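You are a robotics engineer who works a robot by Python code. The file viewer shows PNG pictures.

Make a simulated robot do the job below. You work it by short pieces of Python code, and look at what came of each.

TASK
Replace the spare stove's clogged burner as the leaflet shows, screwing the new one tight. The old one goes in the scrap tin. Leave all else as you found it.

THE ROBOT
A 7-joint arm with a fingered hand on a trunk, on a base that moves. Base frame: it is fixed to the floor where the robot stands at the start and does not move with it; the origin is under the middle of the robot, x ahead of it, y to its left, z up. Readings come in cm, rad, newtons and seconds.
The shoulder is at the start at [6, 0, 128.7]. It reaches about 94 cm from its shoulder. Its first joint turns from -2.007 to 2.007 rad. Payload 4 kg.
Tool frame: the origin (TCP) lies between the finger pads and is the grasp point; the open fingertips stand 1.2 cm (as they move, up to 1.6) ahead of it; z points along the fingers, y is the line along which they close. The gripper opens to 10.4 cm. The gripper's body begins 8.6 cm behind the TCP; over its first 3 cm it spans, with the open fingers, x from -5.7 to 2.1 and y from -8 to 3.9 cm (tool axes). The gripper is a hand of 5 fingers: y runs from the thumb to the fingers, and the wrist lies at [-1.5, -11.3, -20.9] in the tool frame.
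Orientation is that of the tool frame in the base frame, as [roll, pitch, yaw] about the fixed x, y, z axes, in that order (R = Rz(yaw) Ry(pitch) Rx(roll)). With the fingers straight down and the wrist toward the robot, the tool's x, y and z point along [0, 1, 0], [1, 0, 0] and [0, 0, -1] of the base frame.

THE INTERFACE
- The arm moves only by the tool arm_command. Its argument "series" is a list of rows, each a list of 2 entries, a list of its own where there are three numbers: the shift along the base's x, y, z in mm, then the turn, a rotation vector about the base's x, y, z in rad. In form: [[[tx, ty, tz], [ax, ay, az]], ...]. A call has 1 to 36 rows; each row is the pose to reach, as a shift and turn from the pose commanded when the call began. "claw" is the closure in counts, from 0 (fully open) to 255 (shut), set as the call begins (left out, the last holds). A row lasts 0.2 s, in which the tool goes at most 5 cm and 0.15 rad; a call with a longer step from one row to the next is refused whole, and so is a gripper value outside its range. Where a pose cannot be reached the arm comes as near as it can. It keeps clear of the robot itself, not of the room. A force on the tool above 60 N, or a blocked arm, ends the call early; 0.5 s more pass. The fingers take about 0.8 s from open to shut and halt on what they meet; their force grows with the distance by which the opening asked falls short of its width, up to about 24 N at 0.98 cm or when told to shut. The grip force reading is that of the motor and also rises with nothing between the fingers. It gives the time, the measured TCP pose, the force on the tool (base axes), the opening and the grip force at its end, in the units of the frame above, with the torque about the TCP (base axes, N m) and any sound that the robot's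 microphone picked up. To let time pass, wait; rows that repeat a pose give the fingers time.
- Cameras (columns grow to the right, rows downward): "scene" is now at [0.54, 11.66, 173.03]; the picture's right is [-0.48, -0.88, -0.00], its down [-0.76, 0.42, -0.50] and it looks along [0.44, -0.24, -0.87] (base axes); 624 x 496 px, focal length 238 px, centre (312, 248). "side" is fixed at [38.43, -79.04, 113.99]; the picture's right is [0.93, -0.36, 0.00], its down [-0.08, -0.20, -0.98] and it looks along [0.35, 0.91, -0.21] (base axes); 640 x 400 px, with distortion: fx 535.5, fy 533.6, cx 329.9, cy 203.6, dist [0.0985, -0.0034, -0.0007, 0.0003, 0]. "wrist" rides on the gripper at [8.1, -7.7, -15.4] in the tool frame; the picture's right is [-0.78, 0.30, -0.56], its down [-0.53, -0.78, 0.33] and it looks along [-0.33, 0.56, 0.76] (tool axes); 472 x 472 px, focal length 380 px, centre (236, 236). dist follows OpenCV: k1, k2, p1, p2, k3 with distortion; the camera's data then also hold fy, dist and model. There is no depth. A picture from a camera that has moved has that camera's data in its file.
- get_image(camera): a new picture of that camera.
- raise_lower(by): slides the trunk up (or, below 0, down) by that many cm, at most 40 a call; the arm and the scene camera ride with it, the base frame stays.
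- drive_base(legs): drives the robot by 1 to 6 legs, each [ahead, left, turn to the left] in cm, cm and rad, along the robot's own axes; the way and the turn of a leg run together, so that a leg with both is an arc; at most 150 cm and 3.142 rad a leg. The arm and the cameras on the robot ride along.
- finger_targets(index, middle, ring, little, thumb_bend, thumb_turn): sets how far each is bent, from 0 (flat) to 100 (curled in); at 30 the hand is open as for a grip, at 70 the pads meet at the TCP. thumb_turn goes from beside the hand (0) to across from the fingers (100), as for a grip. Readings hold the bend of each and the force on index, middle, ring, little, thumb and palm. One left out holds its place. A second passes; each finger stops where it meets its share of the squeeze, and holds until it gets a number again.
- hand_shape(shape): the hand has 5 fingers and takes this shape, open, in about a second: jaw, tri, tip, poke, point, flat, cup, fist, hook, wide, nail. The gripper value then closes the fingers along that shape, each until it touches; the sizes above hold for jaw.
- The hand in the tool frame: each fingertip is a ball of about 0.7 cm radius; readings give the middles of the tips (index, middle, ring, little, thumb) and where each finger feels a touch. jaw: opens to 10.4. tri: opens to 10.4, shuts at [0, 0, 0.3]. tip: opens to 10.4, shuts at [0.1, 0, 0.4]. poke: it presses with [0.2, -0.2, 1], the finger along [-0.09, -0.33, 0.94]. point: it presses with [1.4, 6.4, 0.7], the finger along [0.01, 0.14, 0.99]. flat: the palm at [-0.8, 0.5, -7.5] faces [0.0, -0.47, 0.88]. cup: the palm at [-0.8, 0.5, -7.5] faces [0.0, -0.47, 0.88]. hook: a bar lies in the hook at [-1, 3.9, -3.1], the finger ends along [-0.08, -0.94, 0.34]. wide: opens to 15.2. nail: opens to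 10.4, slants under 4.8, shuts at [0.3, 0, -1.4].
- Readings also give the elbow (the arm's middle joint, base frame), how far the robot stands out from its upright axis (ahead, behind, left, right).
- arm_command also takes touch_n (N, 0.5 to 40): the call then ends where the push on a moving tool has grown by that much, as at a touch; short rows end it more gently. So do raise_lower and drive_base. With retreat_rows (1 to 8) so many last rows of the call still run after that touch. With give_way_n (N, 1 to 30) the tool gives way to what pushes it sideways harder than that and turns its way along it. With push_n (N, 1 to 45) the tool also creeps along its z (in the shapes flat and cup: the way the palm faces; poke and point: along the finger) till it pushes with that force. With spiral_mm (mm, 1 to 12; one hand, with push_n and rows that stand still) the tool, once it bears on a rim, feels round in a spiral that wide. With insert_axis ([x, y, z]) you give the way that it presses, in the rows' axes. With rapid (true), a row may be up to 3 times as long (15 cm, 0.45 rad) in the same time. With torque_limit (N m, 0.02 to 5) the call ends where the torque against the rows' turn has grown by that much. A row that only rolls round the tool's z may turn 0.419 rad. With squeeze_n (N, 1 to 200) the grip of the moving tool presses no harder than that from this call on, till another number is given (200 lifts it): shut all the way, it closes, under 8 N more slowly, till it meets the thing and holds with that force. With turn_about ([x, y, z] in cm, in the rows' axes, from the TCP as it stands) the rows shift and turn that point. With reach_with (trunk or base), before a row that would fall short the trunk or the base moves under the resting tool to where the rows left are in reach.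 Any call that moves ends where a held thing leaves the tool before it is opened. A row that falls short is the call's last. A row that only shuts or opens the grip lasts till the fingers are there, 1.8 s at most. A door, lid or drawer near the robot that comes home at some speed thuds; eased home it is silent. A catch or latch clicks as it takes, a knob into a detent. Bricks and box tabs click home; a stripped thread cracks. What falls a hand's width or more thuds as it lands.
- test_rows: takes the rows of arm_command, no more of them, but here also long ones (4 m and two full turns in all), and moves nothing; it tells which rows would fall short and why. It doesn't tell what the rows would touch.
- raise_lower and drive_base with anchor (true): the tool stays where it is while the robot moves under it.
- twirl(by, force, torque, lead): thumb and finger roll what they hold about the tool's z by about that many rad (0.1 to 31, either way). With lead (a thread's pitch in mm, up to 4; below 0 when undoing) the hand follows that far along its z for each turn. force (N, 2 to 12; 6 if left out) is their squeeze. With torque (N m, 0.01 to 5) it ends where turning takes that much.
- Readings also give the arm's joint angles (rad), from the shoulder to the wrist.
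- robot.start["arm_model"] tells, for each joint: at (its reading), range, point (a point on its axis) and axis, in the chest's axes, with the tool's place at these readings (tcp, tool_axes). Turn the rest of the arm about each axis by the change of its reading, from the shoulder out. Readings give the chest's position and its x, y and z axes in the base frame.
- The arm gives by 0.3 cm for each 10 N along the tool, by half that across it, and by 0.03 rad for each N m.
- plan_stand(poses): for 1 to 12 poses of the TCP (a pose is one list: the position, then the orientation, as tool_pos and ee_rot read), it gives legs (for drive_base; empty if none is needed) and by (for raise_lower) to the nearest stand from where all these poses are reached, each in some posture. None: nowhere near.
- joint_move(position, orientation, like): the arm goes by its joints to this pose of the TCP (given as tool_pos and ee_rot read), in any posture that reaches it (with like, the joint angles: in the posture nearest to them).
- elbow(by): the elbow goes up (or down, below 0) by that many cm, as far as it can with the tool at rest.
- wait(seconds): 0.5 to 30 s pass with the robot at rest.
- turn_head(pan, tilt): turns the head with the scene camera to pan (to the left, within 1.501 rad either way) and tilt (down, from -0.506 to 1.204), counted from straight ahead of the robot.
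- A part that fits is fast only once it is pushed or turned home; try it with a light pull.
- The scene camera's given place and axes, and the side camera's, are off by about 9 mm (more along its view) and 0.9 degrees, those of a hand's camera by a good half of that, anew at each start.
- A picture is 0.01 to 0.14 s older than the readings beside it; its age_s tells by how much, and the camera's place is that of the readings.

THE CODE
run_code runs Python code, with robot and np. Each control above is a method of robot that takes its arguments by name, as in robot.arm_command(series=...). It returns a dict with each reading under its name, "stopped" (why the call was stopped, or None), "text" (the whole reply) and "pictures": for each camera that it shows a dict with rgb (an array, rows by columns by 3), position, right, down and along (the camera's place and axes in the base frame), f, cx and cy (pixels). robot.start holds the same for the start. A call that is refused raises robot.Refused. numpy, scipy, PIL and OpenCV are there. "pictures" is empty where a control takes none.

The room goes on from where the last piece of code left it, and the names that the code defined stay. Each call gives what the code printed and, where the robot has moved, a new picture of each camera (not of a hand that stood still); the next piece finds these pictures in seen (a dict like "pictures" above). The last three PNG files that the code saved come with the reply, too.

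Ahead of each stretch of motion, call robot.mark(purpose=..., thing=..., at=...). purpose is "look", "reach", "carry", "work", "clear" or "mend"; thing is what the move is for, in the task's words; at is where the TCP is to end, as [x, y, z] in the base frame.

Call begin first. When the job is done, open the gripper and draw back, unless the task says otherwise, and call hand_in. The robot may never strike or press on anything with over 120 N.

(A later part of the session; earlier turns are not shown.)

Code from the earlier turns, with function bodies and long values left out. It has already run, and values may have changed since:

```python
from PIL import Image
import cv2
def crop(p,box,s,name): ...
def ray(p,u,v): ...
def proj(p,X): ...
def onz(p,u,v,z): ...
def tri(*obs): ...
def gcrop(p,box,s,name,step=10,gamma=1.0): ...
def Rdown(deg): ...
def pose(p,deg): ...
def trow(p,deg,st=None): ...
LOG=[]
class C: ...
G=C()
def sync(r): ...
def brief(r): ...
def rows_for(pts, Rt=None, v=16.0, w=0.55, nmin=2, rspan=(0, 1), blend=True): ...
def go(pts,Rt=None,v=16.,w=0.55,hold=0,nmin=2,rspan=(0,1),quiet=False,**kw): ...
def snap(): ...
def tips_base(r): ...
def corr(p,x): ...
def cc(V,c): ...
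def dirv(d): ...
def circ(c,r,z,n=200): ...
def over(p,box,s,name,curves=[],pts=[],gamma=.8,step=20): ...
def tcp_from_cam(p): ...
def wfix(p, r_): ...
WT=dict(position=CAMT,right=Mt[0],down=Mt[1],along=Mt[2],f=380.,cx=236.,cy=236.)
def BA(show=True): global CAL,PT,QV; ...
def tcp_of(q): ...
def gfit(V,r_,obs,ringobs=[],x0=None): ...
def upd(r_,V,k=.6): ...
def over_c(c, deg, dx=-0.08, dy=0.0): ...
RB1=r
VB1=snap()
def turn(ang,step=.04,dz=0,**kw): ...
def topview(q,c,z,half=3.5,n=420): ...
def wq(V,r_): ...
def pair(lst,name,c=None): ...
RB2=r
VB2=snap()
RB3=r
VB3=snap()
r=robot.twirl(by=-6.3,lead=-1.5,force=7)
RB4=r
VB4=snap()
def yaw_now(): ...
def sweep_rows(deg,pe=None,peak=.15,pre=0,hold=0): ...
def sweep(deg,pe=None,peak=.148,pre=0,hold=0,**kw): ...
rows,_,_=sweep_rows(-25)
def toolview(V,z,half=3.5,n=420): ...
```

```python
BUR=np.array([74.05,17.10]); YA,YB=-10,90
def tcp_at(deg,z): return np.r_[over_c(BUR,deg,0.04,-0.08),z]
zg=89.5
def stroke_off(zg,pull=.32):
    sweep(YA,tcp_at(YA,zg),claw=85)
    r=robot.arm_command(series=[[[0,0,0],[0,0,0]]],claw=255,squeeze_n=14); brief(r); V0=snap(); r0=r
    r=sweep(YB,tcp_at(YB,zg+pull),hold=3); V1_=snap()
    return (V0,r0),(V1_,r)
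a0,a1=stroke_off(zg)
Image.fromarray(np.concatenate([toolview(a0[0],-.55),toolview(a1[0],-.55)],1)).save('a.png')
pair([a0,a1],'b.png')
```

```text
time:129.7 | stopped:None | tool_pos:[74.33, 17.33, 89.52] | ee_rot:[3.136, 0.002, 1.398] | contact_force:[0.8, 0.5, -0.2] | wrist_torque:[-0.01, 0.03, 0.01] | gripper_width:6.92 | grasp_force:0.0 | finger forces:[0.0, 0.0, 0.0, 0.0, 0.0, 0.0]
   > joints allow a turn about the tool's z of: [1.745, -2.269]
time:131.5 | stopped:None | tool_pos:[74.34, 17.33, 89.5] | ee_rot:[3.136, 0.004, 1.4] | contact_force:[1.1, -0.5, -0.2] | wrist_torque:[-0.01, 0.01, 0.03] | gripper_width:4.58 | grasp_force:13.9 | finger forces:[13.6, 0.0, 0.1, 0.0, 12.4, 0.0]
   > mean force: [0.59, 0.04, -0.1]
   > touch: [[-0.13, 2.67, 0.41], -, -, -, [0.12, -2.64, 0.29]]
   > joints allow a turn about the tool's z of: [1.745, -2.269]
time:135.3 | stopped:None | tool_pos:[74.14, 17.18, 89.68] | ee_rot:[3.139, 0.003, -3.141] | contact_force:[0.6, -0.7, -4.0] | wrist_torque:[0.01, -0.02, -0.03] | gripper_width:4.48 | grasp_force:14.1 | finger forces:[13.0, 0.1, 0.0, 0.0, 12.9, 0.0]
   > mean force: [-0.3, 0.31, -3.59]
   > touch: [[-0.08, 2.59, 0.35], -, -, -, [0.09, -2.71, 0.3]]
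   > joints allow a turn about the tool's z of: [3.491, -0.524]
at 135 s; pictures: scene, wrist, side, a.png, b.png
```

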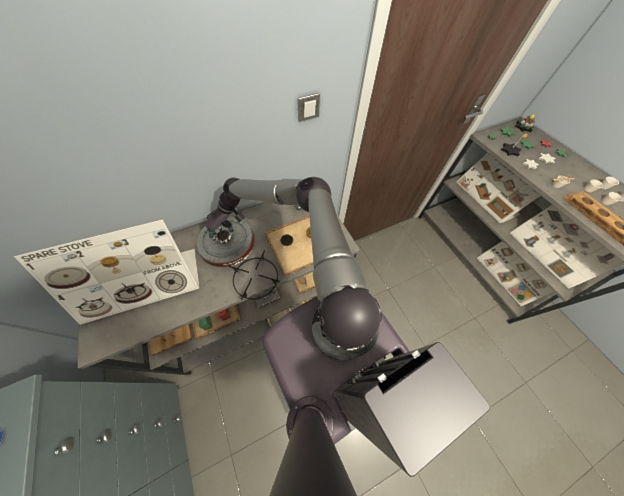

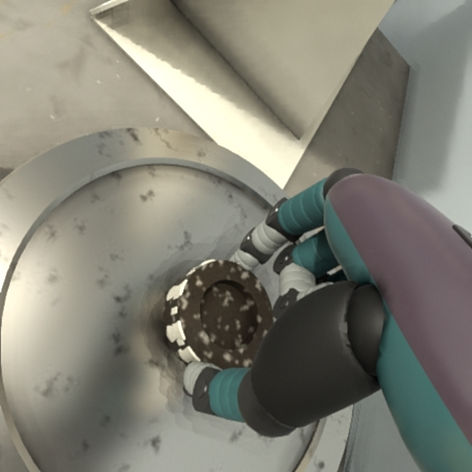

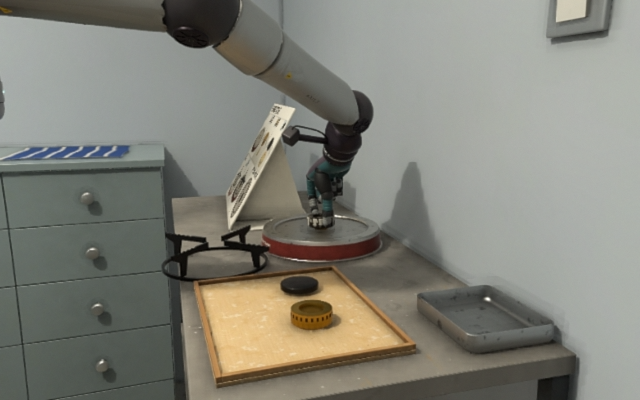

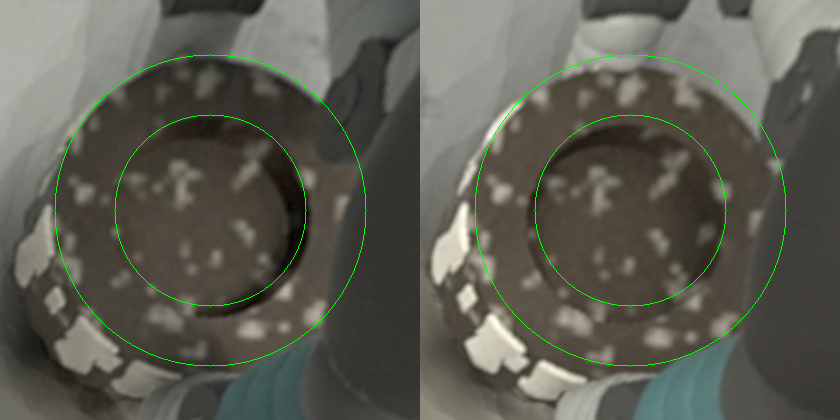

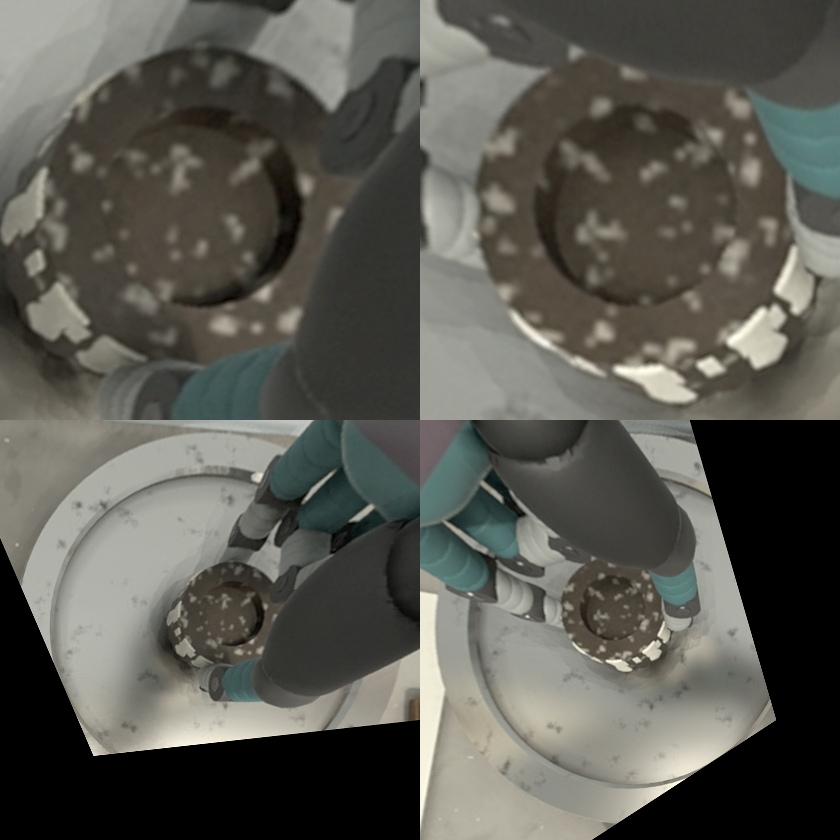

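```python
r=go(G.p+[0,0,.3],nmin=2,hold=3)
```

```text
time:136.4 | stopped:None | tool_pos:[74.12, 17.21, 89.77] | ee_rot:[3.139, 0.001, -3.141] | contact_force:[-0.2, -0.8, -8.7] | wrist_torque:[0.08, -0.01, -0.01] | gripper_width:4.48 | grasp_force:14.1 | finger forces:[12.5, 0.0, 0.0, 0.0, 12.9, 0.0]
   > mean force: [0.15, -0.18, -8.74]
   > touch: [[-0.13, 2.66, 0.42], -, -, -, [0.06, -2.74, 0.27]]
   > joints allow a turn about the tool's z of: [3.491, -0.524]
at 136 s; pictures: scene, wrist, side
```

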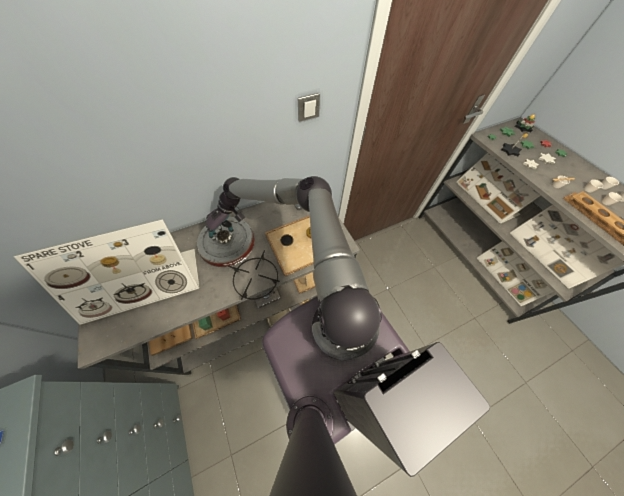

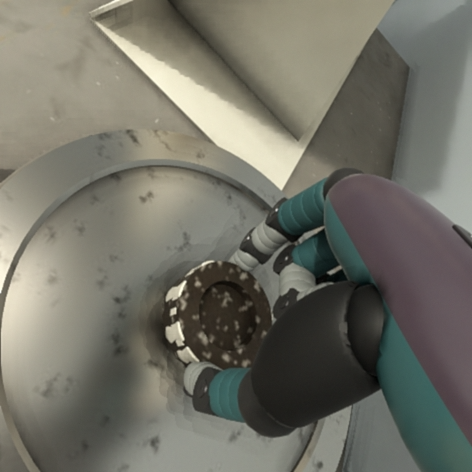

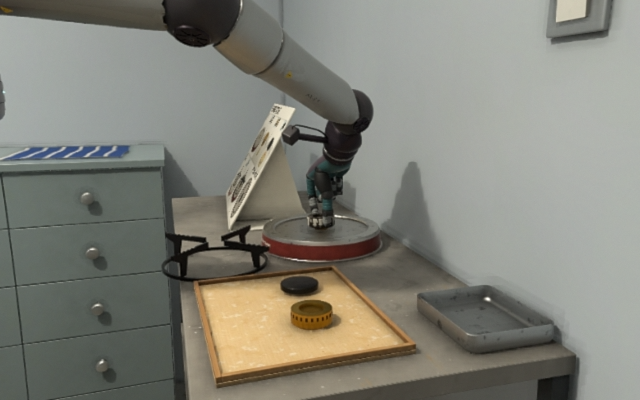

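```python
def meanF(r):
    for l in r['text'].split('\n'):
        if l.startswith('mean force'): return np.array(eval(l.split(':')[1]))
    return np.array(r['contact_force'])
def stroke_off(zg,pull=.45):
    sweep(YA,tcp_at(YA,zg),pre=1,claw=85)
    r=robot.arm_command(series=[[[0,0,0],[0,0,0]]],claw=255,squeeze_n=14); V0=snap(); r0=r
    r=sweep(YB,tcp_at(YB,zg+pull),hold=3); V1_=snap()
    return (V0,r0),(V1_,r)
ST=[(a0,a1)]
for i in range(3):
    zg+=.05
    ST.append(stroke_off(zg)); F=meanF(ST[-1][1][1]); print('==',i,zg,F)
    if F[2]>-4.3: break
Image.fromarray(np.concatenate([np.concatenate([toolview(s[0][0],-.55),toolview(s[1][0],-.55)],0) for s in ST[1:]],1)).save('a.png')
gcrop(ST[-1][1][0]['side'],(270,160,380,250),10,'b.png',gamma=.6)
```

```text
time:142.1 | stopped:None | tool_pos:[74.21, 17.2, 89.52] | ee_rot:[-3.139, 0.002, 1.395] | contact_force:[0.4, 0.5, -0.2] | wrist_torque:[0.04, -0.02, -0.01] | gripper_width:7.24 | grasp_force:0.1 | finger forces:[0.0, 0.1, 0.0, 0.0, 0.1, 0.0]
   > joints allow a turn about the tool's z of: [1.745, -2.269]
time:147.5 | stopped:None | tool_pos:[74.13, 17.31, 89.69] | ee_rot:[-3.142, 0.001, 3.14] | contact_force:[-2.3, 0.3, -6.5] | wrist_torque:[0.09, 0.0, -0.04] | gripper_width:4.51 | grasp_force:13.8 | finger forces:[13.2, 0.0, 0.0, 0.1, 13.3, 0.0]
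   > mean force: [-1.38, 0.51, -6.43]
   > touch: [[-0.01, 2.6, 0.38], -, -, -, [-0.25, -2.71, 0.23]]
   > joints allow a turn about the tool's z of: [3.491, -0.524]
== 0 89.55 [-1.38  0.51 -6.43]
time:152.8 | stopped:None | tool_pos:[74.19, 17.21, 89.64] | ee_rot:[3.141, 0.006, 1.401] | contact_force:[0.1, 0.4, -0.2] | wrist_torque:[0.01, 0.0, 0.01] | gripper_width:7.23 | grasp_force:0.1 | finger forces:[0.0, 0.0, 0.1, 0.0, 0.0, 0.0]
   > joints allow a turn about the tool's z of: [1.745, -2.269]
time:158.6 | stopped:None | tool_pos:[74.31, 17.12, 89.82] | ee_rot:[3.141, 0.0, -3.141] | contact_force:[0.3, 0.0, -5.8] | wrist_torque:[0.0, -0.02, -0.04] | gripper_width:4.51 | grasp_force:14.3 | finger forces:[13.0, 0.1, 0.0, 0.1, 13.5, 0.0]
   > mean force: [1.08, -0.09, -6.48]
   > touch: [[0.08, 2.58, 0.35], -, -, -, [0.11, -2.6, 0.31]]
   > joints allow a turn about the tool's z of: [3.491, -0.524]
== 1 89.6 [ 1.08 -0.09 -6.48]
time:164.3 | stopped:None | tool_pos:[74.13, 17.18, 89.54] | ee_rot:[-3.14, -0.001, 1.398] | contact_force:[-0.9, 0.3, -0.6] | wrist_torque:[0.06, -0.01, 0.0] | gripper_width:7.14 | grasp_force:0.1 | finger forces:[0.0, 0.1, 0.0, 0.0, 0.0, 0.0]
   > joints allow a turn about the tool's z of: [1.745, -2.269]
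time:169.7 | stopped:None | tool_pos:[74.26, 17.2, 89.89] | ee_rot:[-3.141, 0.001, 3.141] | contact_force:[0.1, -1.6, -9.1] | wrist_torque:[0.05, 0.0, -0.02] | gripper_width:4.51 | grasp_force:14.3 | finger forces:[12.2, 0.1, 0.0, 0.0, 13.2, 0.0]
   > mean force: [0.36, -0.93, -8.05]
   > touch: [[-0.11, 2.61, 0.44], -, -, -, [0.04, -2.84, 0.25]]
   > joints allow a turn about the tool's z of: [3.491, -0.524]
== 2 89.64999999999999 [ 0.36 -0.93 -8.05]
at 170 s; pictures: scene, wrist, side, a.png, b.png
```

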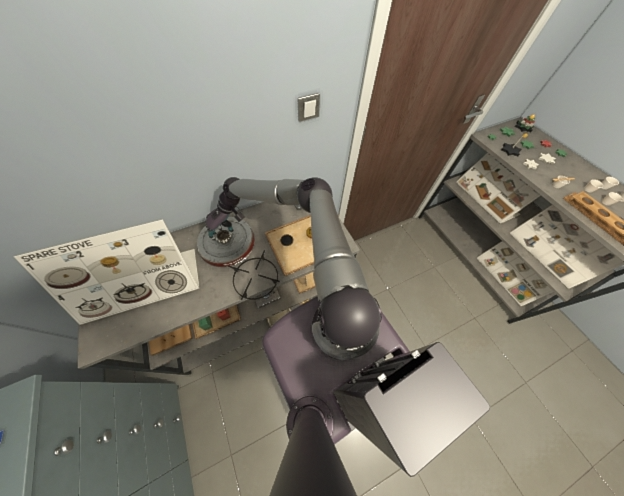

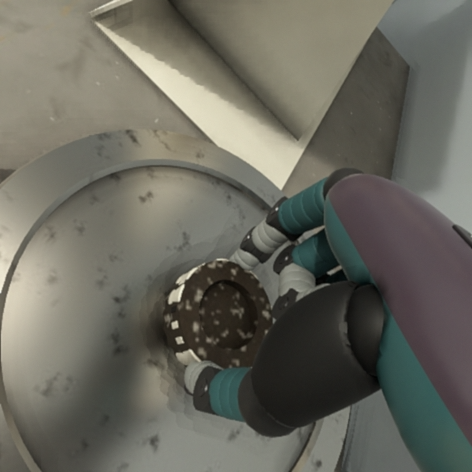

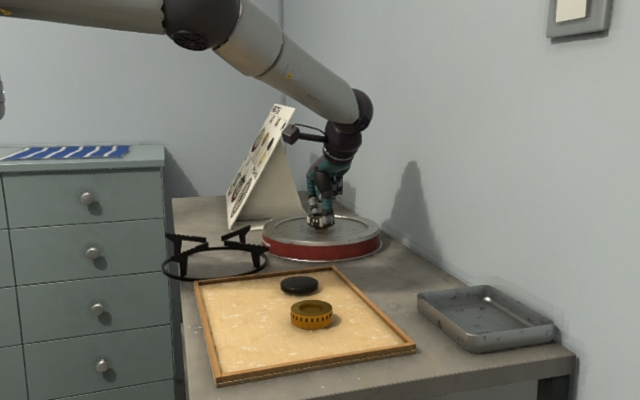

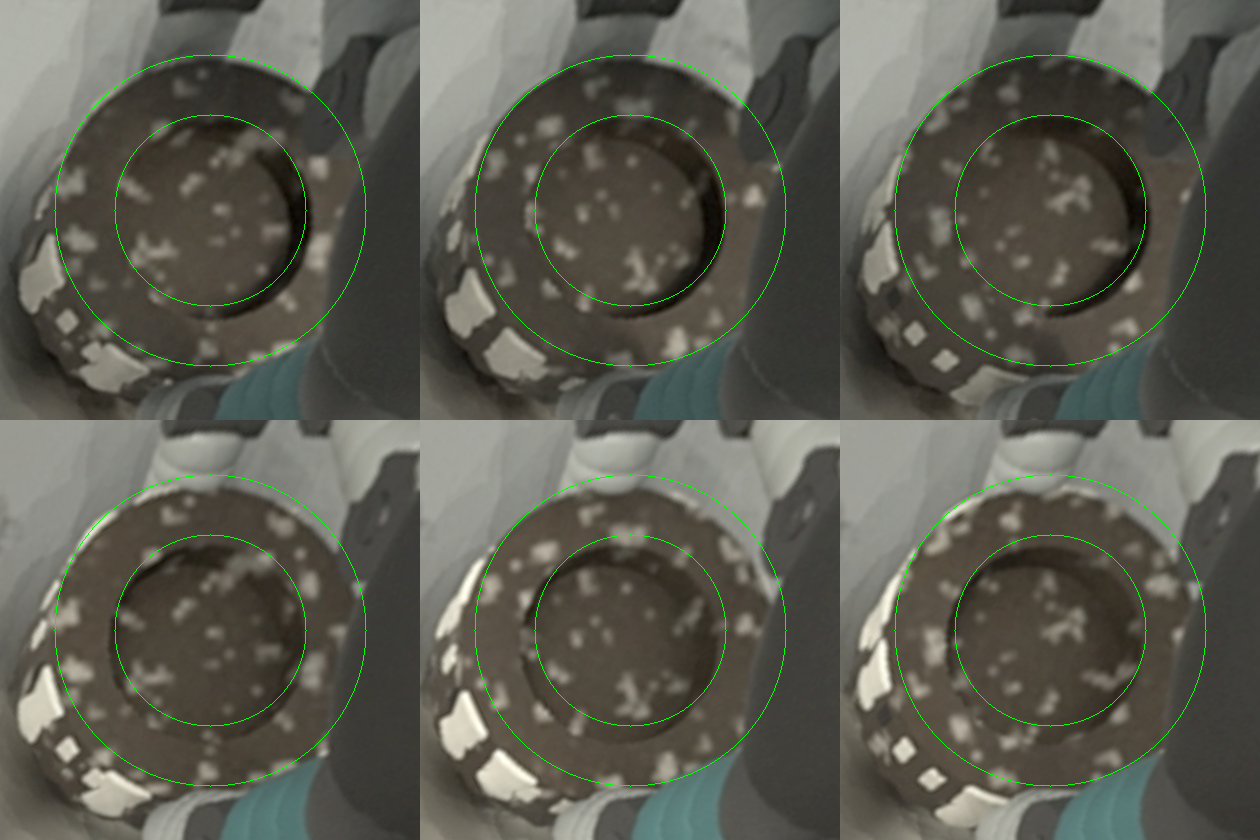

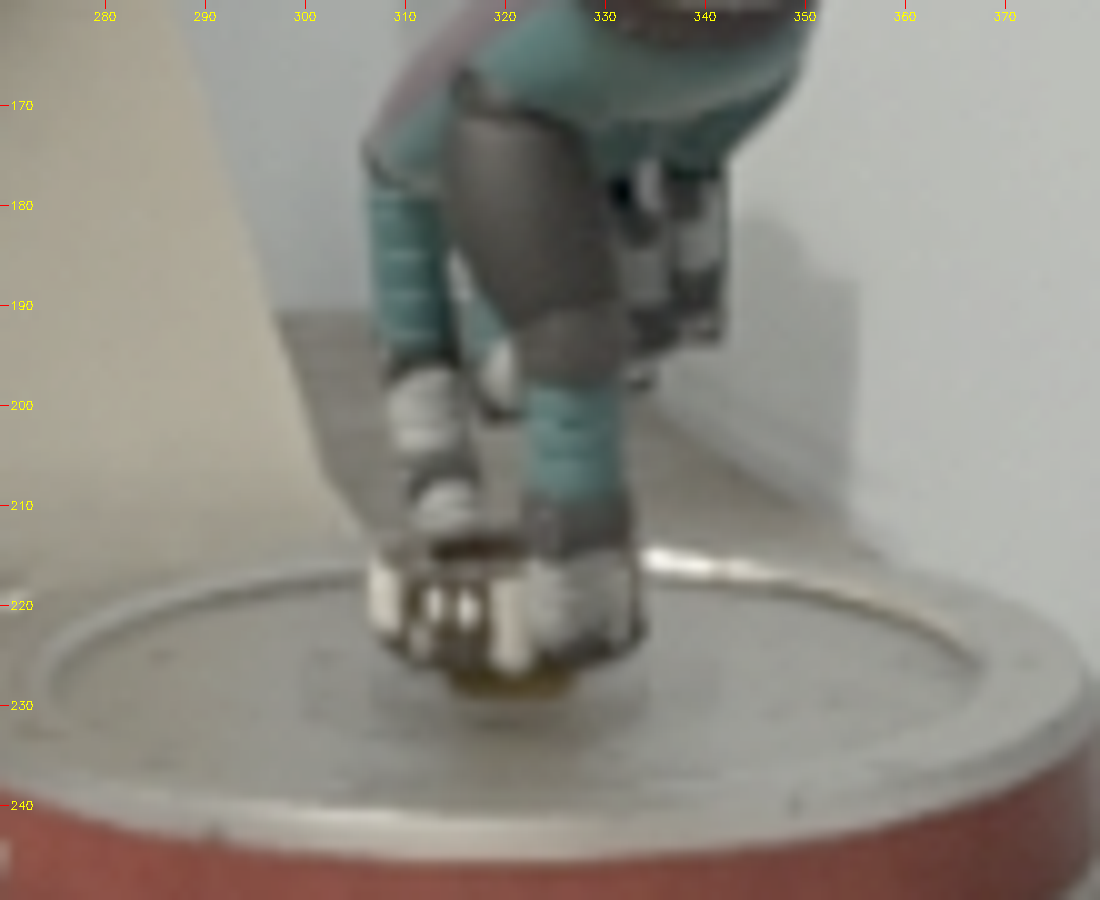

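```python
zg=89.72;n0=len(ST)
for i in range(4):
    zg+=.055
    ST.append(stroke_off(zg,.42)); F=meanF(ST[-1][1][1]); print('==',i,zg,F)
    if F[2]>-4.3: break
Image.fromarray(np.concatenate([np.concatenate([toolview(s[0][0],-.55),toolview(s[1][0],-.55)],0) for s in ST[n0:]],1)).save('a.png')
gcrop(ST[-1][1][0]['side'],(270,160,380,250),10,'b.png',gamma=.6)
```

```text
time:175.4 | stopped:None | tool_pos:[74.27, 17.18, 89.75] | ee_rot:[3.14, 0.0, 1.397] | contact_force:[0.2, 0.0, 0.1] | wrist_torque:[-0.01, -0.02, -0.02] | gripper_width:7.07 | grasp_force:0.0 | finger forces:[0.1, 0.0, 0.0, 0.0, 0.1, 0.1]
   > joints allow a turn about the tool's z of: [1.745, -2.269]
time:180.8 | stopped:None | tool_pos:[74.18, 17.26, 89.99] | ee_rot:[-3.141, 0.0, -3.138] | contact_force:[1.5, 0.0, -6.7] | wrist_torque:[0.0, -0.01, -0.03] | gripper_width:4.55 | grasp_force:14.2 | finger forces:[12.5, 0.0, 0.1, 0.0, 12.8, 0.1]
   > mean force: [0.55, -0.72, -6.14]
   > touch: [[0.02, 2.66, 0.39], -, -, -, [-0.17, -2.66, 0.34]]
   > joints allow a turn about the tool's z of: [3.491, -0.524]
== 0 89.775 [ 0.55 -0.72 -6.14]
time:186.4 | stopped:None | tool_pos:[74.28, 17.26, 89.83] | ee_rot:[-3.14, -0.002, 1.4] | contact_force:[0.1, 0.0, 0.1] | wrist_torque:[0.0, 0.03, 0.0] | gripper_width:7.1 | grasp_force:0.0 | finger forces:[0.0, 0.0, 0.0, 0.0, 0.0, 0.0]
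   > joints allow a turn about the tool's z of: [1.745, -2.269]
time:192.7 | stopped:None | tool_pos:[74.21, 17.25, 89.98] | ee_rot:[-3.14, -0.002, 3.139] | contact_force:[-0.9, -2.8, -6.6] | wrist_torque:[0.0, 0.0, -0.03] | gripper_width:4.49 | grasp_force:13.9 | finger forces:[11.8, 0.1, 0.0, 0.1, 13.8, 0.0]
   > mean force: [-0.85, -2.07, -6.28]
   > touch: [[-0.01, 2.47, 0.35], -, -, -, [0.01, -2.67, 0.26]]
   > joints allow a turn about the tool's z of: [3.491, -0.524]
== 1 89.83000000000001 [-0.85 -2.07 -6.28]
time:198.4 | stopped:None | tool_pos:[74.1, 17.25, 89.83] | ee_rot:[3.14, 0.004, 1.398] | contact_force:[0.2, -0.3, 0.5] | wrist_torque:[0.02, 0.01, -0.01] | gripper_width:7.16 | grasp_force:0.2 | finger forces:[0.0, 0.0, 0.0, 0.0, 0.1, 0.0]
   > joints allow a turn about the tool's z of: [1.745, -2.269]
time:204.0 | stopped:None | tool_pos:[74.06, 17.15, 90.15] | ee_rot:[-3.139, 0.001, -3.134] | contact_force:[2.0, -0.7, -6.4] | wrist_torque:[0.06, 0.0, -0.04] | gripper_width:4.36 | grasp_force:14.5 | finger forces:[12.7, 0.1, 0.0, 0.1, 14.0, 0.1]
   > mean force: [1.04, -1.61, -6.05]
   > touch: [[-0.15, 2.58, 0.43], -, -, -, [0.02, -2.73, 0.33]]
   > joints allow a turn about the tool's z of: [3.491, -0.524]
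== 2 89.88500000000002 [ 1.04 -1.61 -6.05]
time:209.7 | stopped:None | tool_pos:[74.18, 17.36, 89.91] | ee_rot:[3.142, 0.006, 1.397] | contact_force:[0.1, 0.6, 0.0] | wrist_torque:[0.01, -0.04, 0.01] | gripper_width:7.1 | grasp_force:0.0 | finger forces:[0.0, 0.0, 0.1, 0.0, 0.1, 0.1]
   > joints allow a turn about the tool's z of: [1.745, -2.269]
time:215.3 | stopped:None | tool_pos:[74.14, 17.1, 90.23] | ee_rot:[-3.139, -0.001, -3.139] | contact_force:[-0.5, -1.5, -6.4] | wrist_torque:[-0.01, 0.02, -0.04] | gripper_width:4.56 | grasp_force:13.9 | finger forces:[12.0, 0.0, 0.1, 0.0, 13.5, 0.1]
   > mean force: [-0.22, -1.49, -6.25]
   > touch: [[0.01, 2.57, 0.44], -, -, -, [-0.1, -2.68, 0.36]]
   > joints allow a turn about the tool's z of: [3.491, -0.524]
== 3 89.94000000000003 [-0.22 -1.49 -6.25]
at 215 s; pictures: scene, wrist, side, a.png, b.png
```

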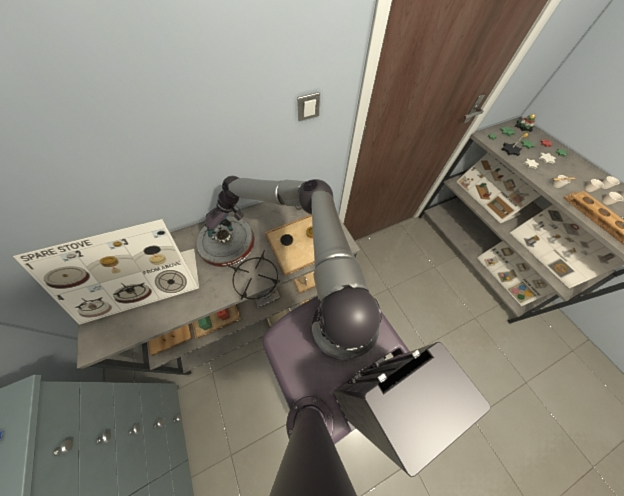

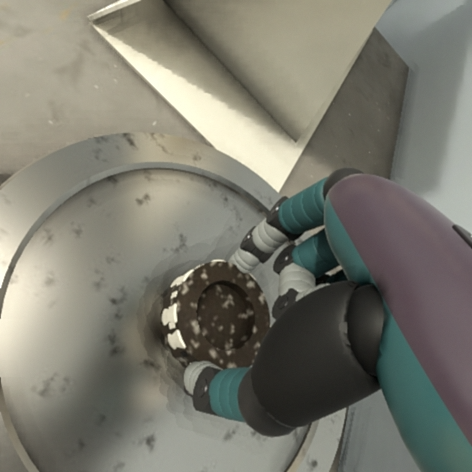

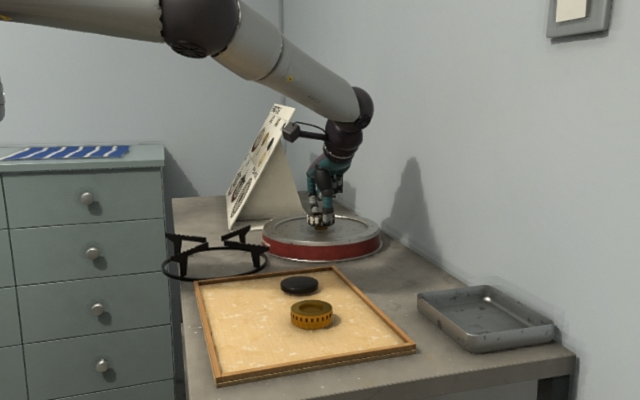

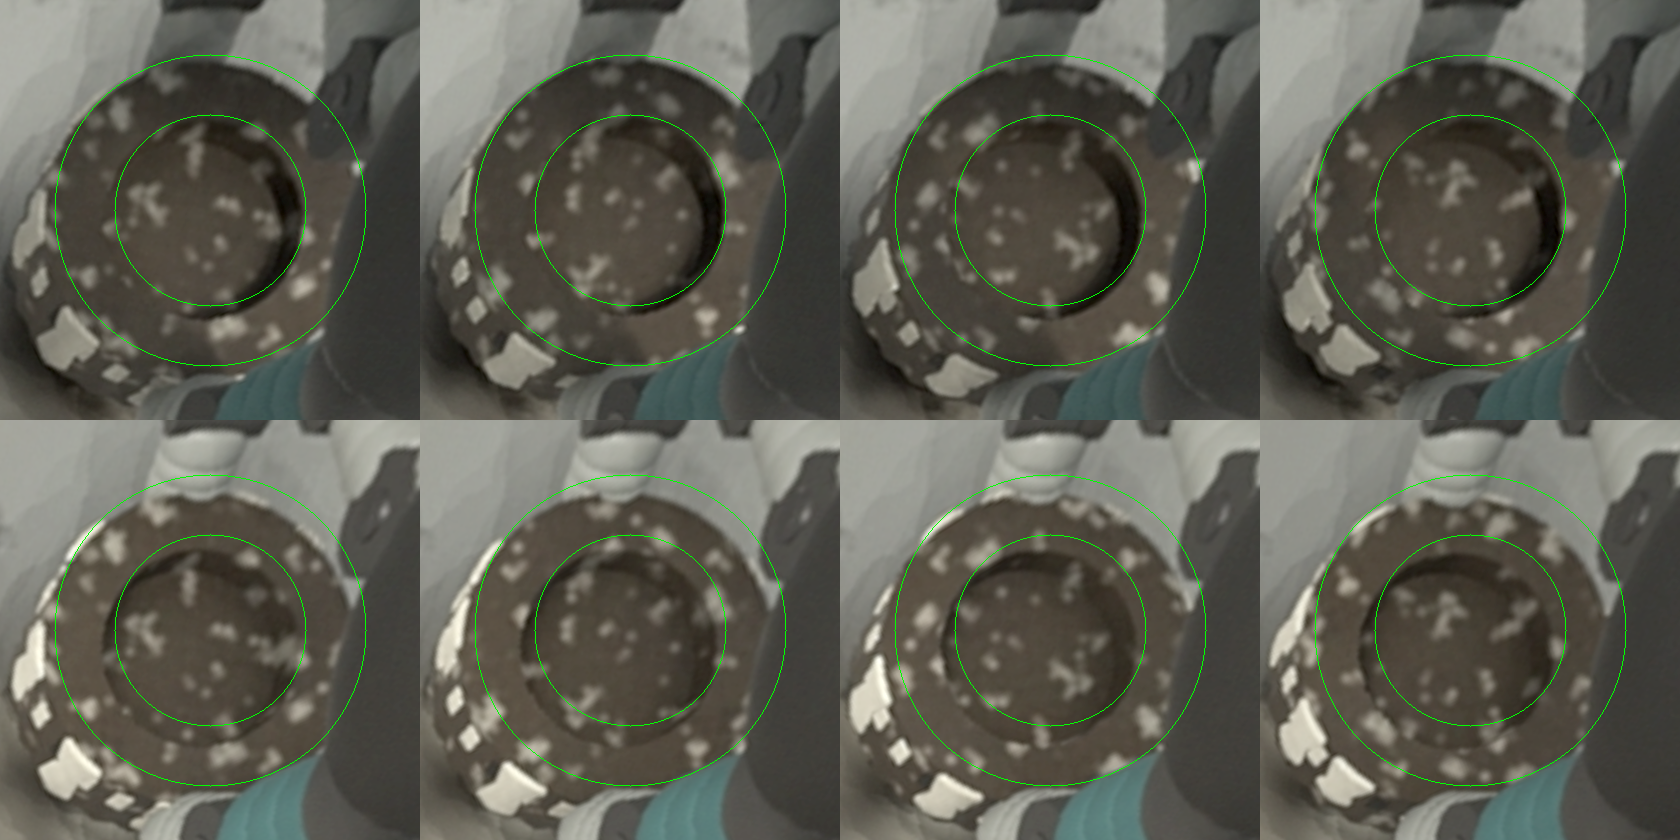

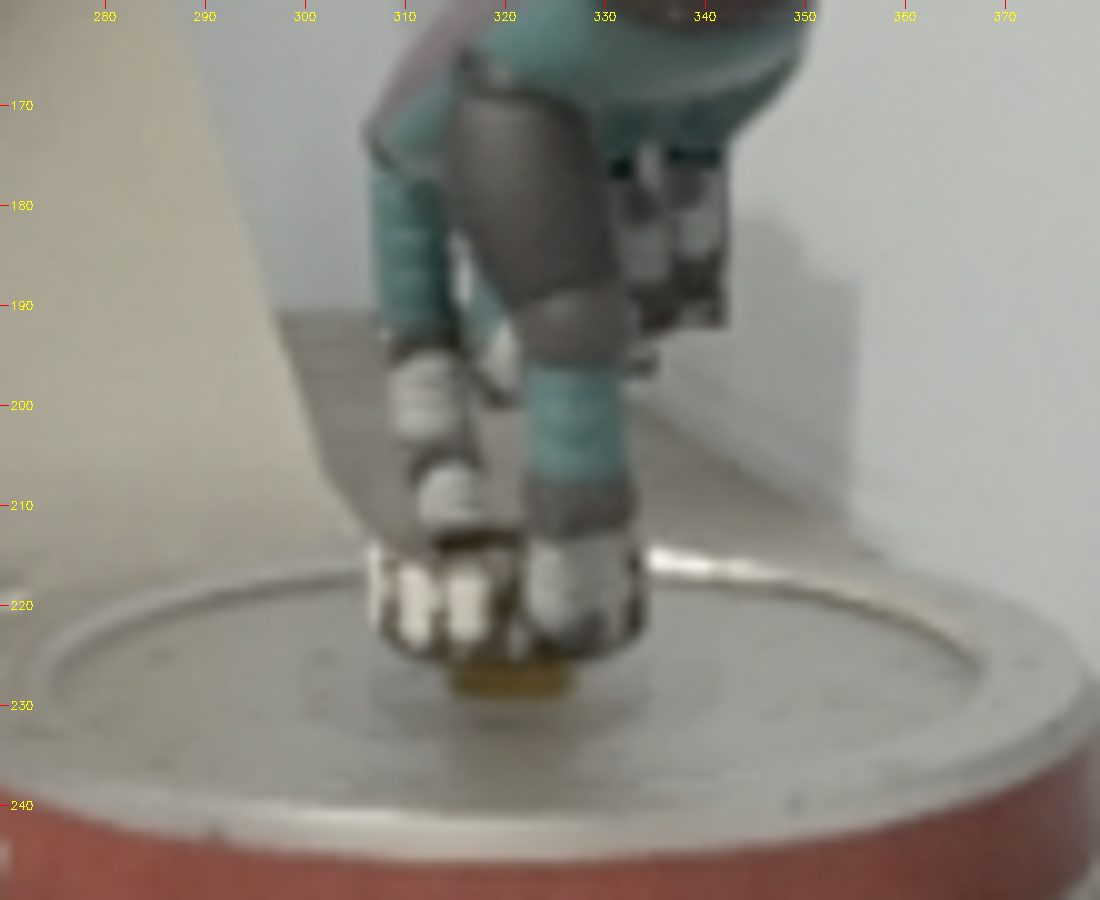

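```python
zg=89.88;n0=len(ST)
for i in range(3):
    zg+=.05
    ST.append(stroke_off(zg,.40)); F=meanF(ST[-1][1][1]); print('==',i,zg,F)
    if F[2]>-4.3: break
Image.fromarray(np.concatenate([np.concatenate([toolview(s[0][0],-.55),toolview(s[1][0],-.55)],0) for s in ST[n0:]],1)).save('a.png')
gcrop(ST[-1][1][0]['side'],(270,160,380,250),10,'b.png',gamma=.6)
```

```text
time:220.8 | stopped:None | tool_pos:[74.19, 17.1, 90.02] | ee_rot:[3.138, 0.0, 1.402] | contact_force:[0.8, 0.0, 0.7] | wrist_torque:[-0.01, 0.0, -0.01] | gripper_width:6.96 | grasp_force:0.0 | finger forces:[0.0, 0.0, 0.1, 0.1, 0.1, 0.1]
   > joints allow a turn about the tool's z of: [1.745, -2.269]
time:226.7 | stopped:None | tool_pos:[74.13, 17.15, 90.32] | ee_rot:[3.141, 0.005, -3.139] | contact_force:[1.0, -0.2, -1.1] | wrist_torque:[-0.01, 0.02, -0.01] | gripper_width:4.47 | grasp_force:14.2 | finger forces:[13.2, 0.1, 0.1, 0.0, 13.5, 0.0]
   > mean force: [0.21, -0.29, -1.79]
   > touch: [[0.0, 2.58, 0.47], -, -, -, [0.02, -2.55, 0.33]]
   > joints allow a turn about the tool's z of: [3.491, -0.524]
== 0 89.92999999999999 [ 0.21 -0.29 -1.79]
at 227 s; pictures: scene, wrist, side, a.png, b.png
```

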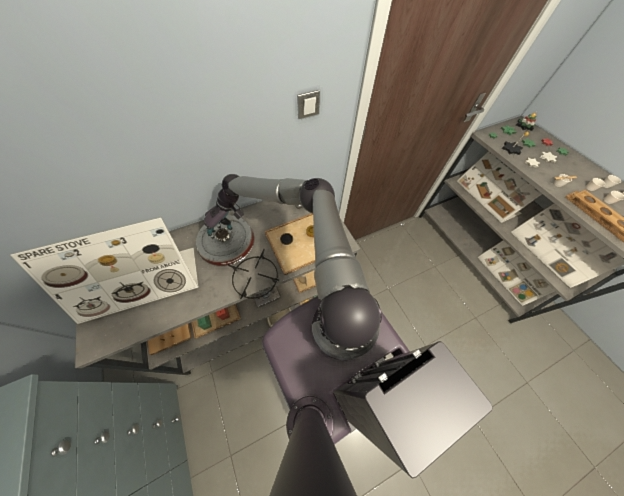

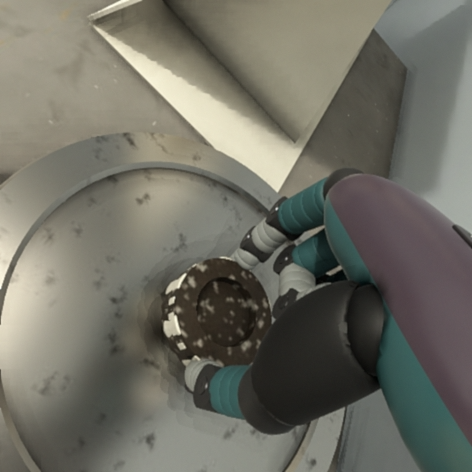

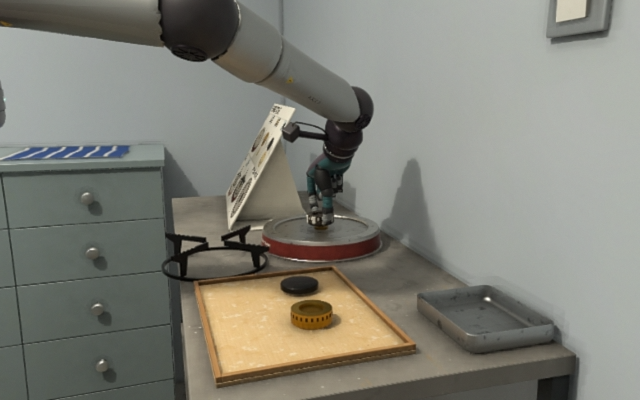

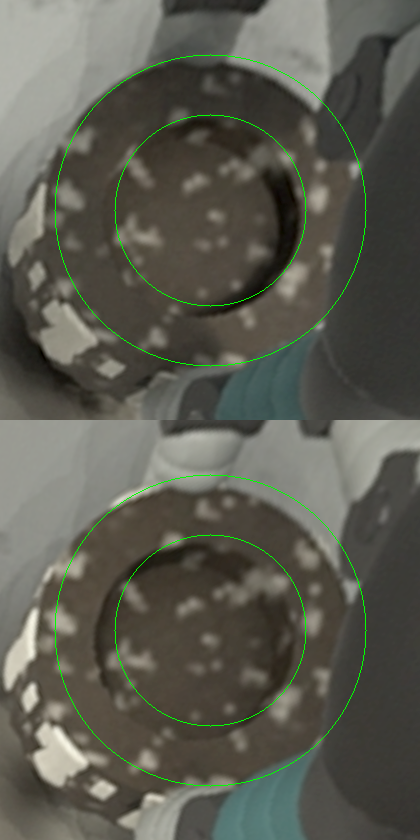

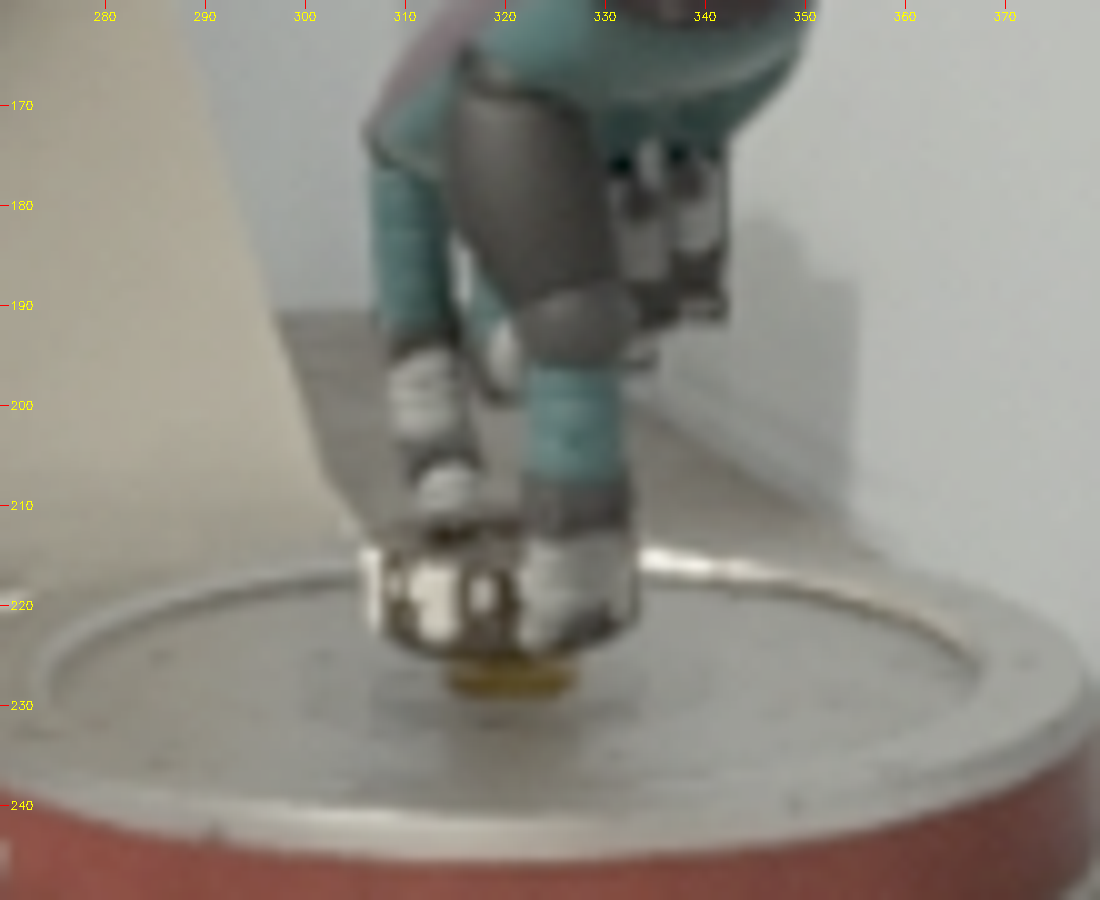

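```python
RFREE=ST[-1][1][1]
tin=[tri((QV['c0'],289.5,197),(QV['s'],417,293),(QV['w0'],183,37)),tri((QV['c0'],312.5,188),(QV['s'],470,336),(QV['w0'],256,105)),tri((QV['c0'],303,172),(QV['s'],553,322),(QV['w0'],277,66)),tri((QV['c0'],279.5,180),(QV['s'],488,285),(QV['w0'],215,3))]
print(tin); TIN=np.mean([t[0] for t in tin],0);print(TIN)
robot.mark(purpose='carry',thing='clogged burner',at=[80.0,TIN[1],85.5])
r=go(G.p+[0,0,2.2],v=4,touch_n=5); print(r['text'])
RL=r;VL=snap()
rows,_,_=rows_for([[G.p[0],G.p[1]-1,95.5],[78,-18,95],[80,TIN[1],91],[80,TIN[1],85.4]],Rdown(10),v=16)
print(len(rows),robot.test_rows(series=rows)['text'])
gcrop(VL['side'],(290,190,350,240),16,'b.png',gamma=.6)
```

```text
[(array([ 74.76, -18.48,  86.48]), [0.58, 0.34, 0.28]), (array([ 74.39, -31.4 ,  86.2 ]), [0.29, 0.07, 0.23]), (array([ 85.87, -32.08,  86.46]), [0.19, 0.08, 0.11]), (array([ 86.62, -18.99,  86.47]), [0.09, 0.13, 0.11])]
[ 80.41   -25.2375  86.4025]
time:228.2 | stopped:None | tool_pos:[74.14, 17.4, 92.49] | ee_rot:[3.141, 0.005, -3.139] | contact_force:[0.2, 0.6, -2.2] | wrist_torque:[-0.06, 0.01, 0.02] | gripper_width:4.47 | grasp_force:14.2 | finger forces:[13.4, 0.1, 0.0, 0.0, 13.4, 0.0]
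   > touch: [[0.03, 2.55, 0.38], -, -, -, [-0.02, -2.63, 0.27]]
   > joints allow a turn about the tool's z of: [3.491, -0.698]
time: 228.2
tool_pos: [74.14, 17.4, 92.49]
ee_rot: [3.141, 0.005, -3.139]
contact_force: [0.2, 0.6, -2.2]
wrist_torque: [-0.06, 0.01, 0.02]
gripper_width: 4.47
grasp_force: 14.2
shape: tip
bend: [52.0, 100.0, 100.0, 100.0, 53.0, 100.0]
finger forces: [13.4, 0.1, 0.0, 0.0, 13.4, 0.0]
fingertips: [[-0.02, 3.05, 0.39], [-0.72, -0.35, -5.9], [-2.47, -0.52, -6.57], [-3.73, -0.62, -6.97], [-0.01, -3.02, 0.34]]
touch: [[0.03, 2.55, 0.38], -, -, -, [-0.02, -2.63, 0.27]]
joint angles: [0.365, 1.653, 1.243, 0.953, -0.794, 0.97, -1.29]
elbow: [47.54, -12.35, 124.35]
joints allow a turn about the tool's z of: [3.491, -0.698]
trunk travel left (down, up): [-85.3, 13.7]
robot x, y, heading: [8.32, 0.15, -0.001]
stands out: [71.9, 27.6, 27.6, 27.6]
chest position: [9.18, 0.06, 127.33]
chest axes: [[1.0, 0.0, -0.0024], [0.0, 1.0, -0.0005], [0.0024, 0.0005, 1.0]]
head pan, tilt: [-0.501, 1.045]
24 every row is in reach
fingertips at the last pose, as now bent (base frame): [[83.0, -24.6, 85.0], [79.9, -26.0, 91.3], [80.0, -27.7, 92.0], [80.1, -28.9, 92.4], [77.0, -25.7, 85.1]]
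at 228 s; pictures: scene, wrist, side, b.png
```

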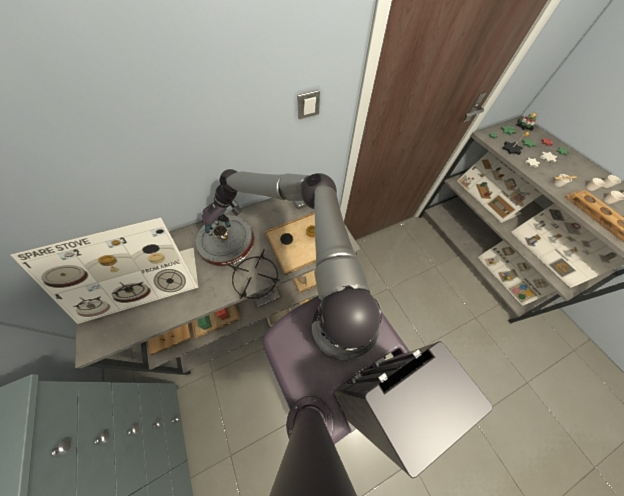

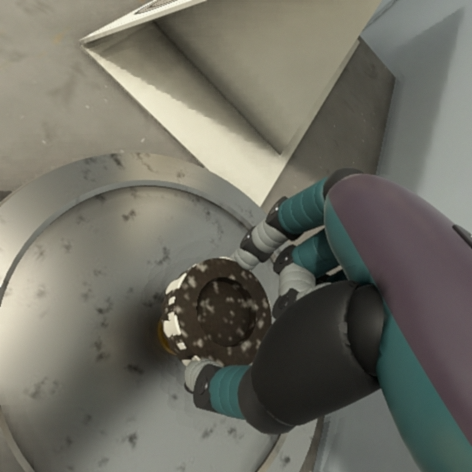

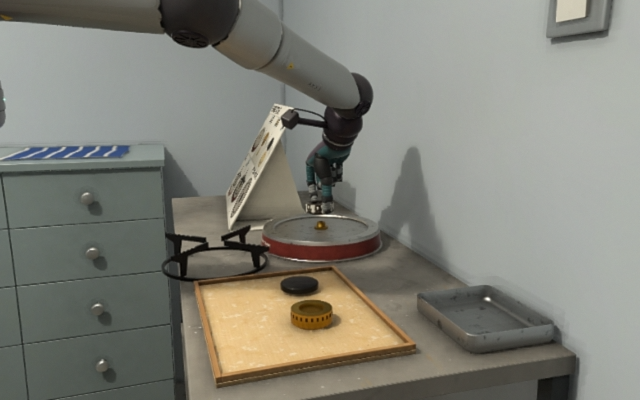

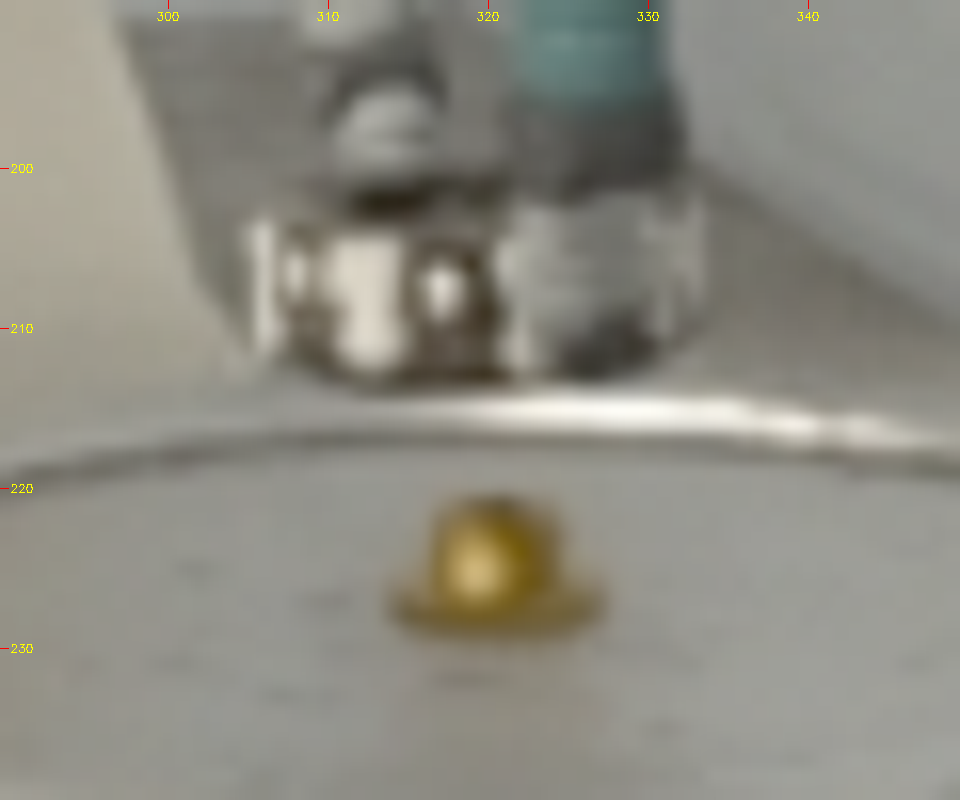

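```python
r=go([[G.p[0],G.p[1]-2,95],[77,-16,94.5],[80,TIN[1],92],[80,TIN[1],88.6]],Rdown(10),v=18,rspan=(0,.8))
RT0=r;VT0=snap();upd(r,VT0,.4)
gcrop(VT0['side'],(400,200,600,370),5.5,'b.png',gamma=.7)
```

```text
time:234.2 | stopped:None | tool_pos:[80.0, -25.23, 88.5] | ee_rot:[3.14, 0.001, 1.749] | contact_force:[0.2, 0.6, -1.6] | wrist_torque:[-0.01, -0.01, 0.01] | gripper_width:4.47 | grasp_force:14.0 | finger forces:[13.6, 0.0, 0.0, 0.1, 13.5, 0.0]
   > touch: [[-0.04, 2.59, 0.39], -, -, -, [-0.03, -2.53, 0.29]]
   > joints allow a turn about the tool's z of: [1.92, -0.524]
meas-cmd [-0.01  0.04 -0.05]
at 234 s; pictures: scene, wrist, side, b.png
```

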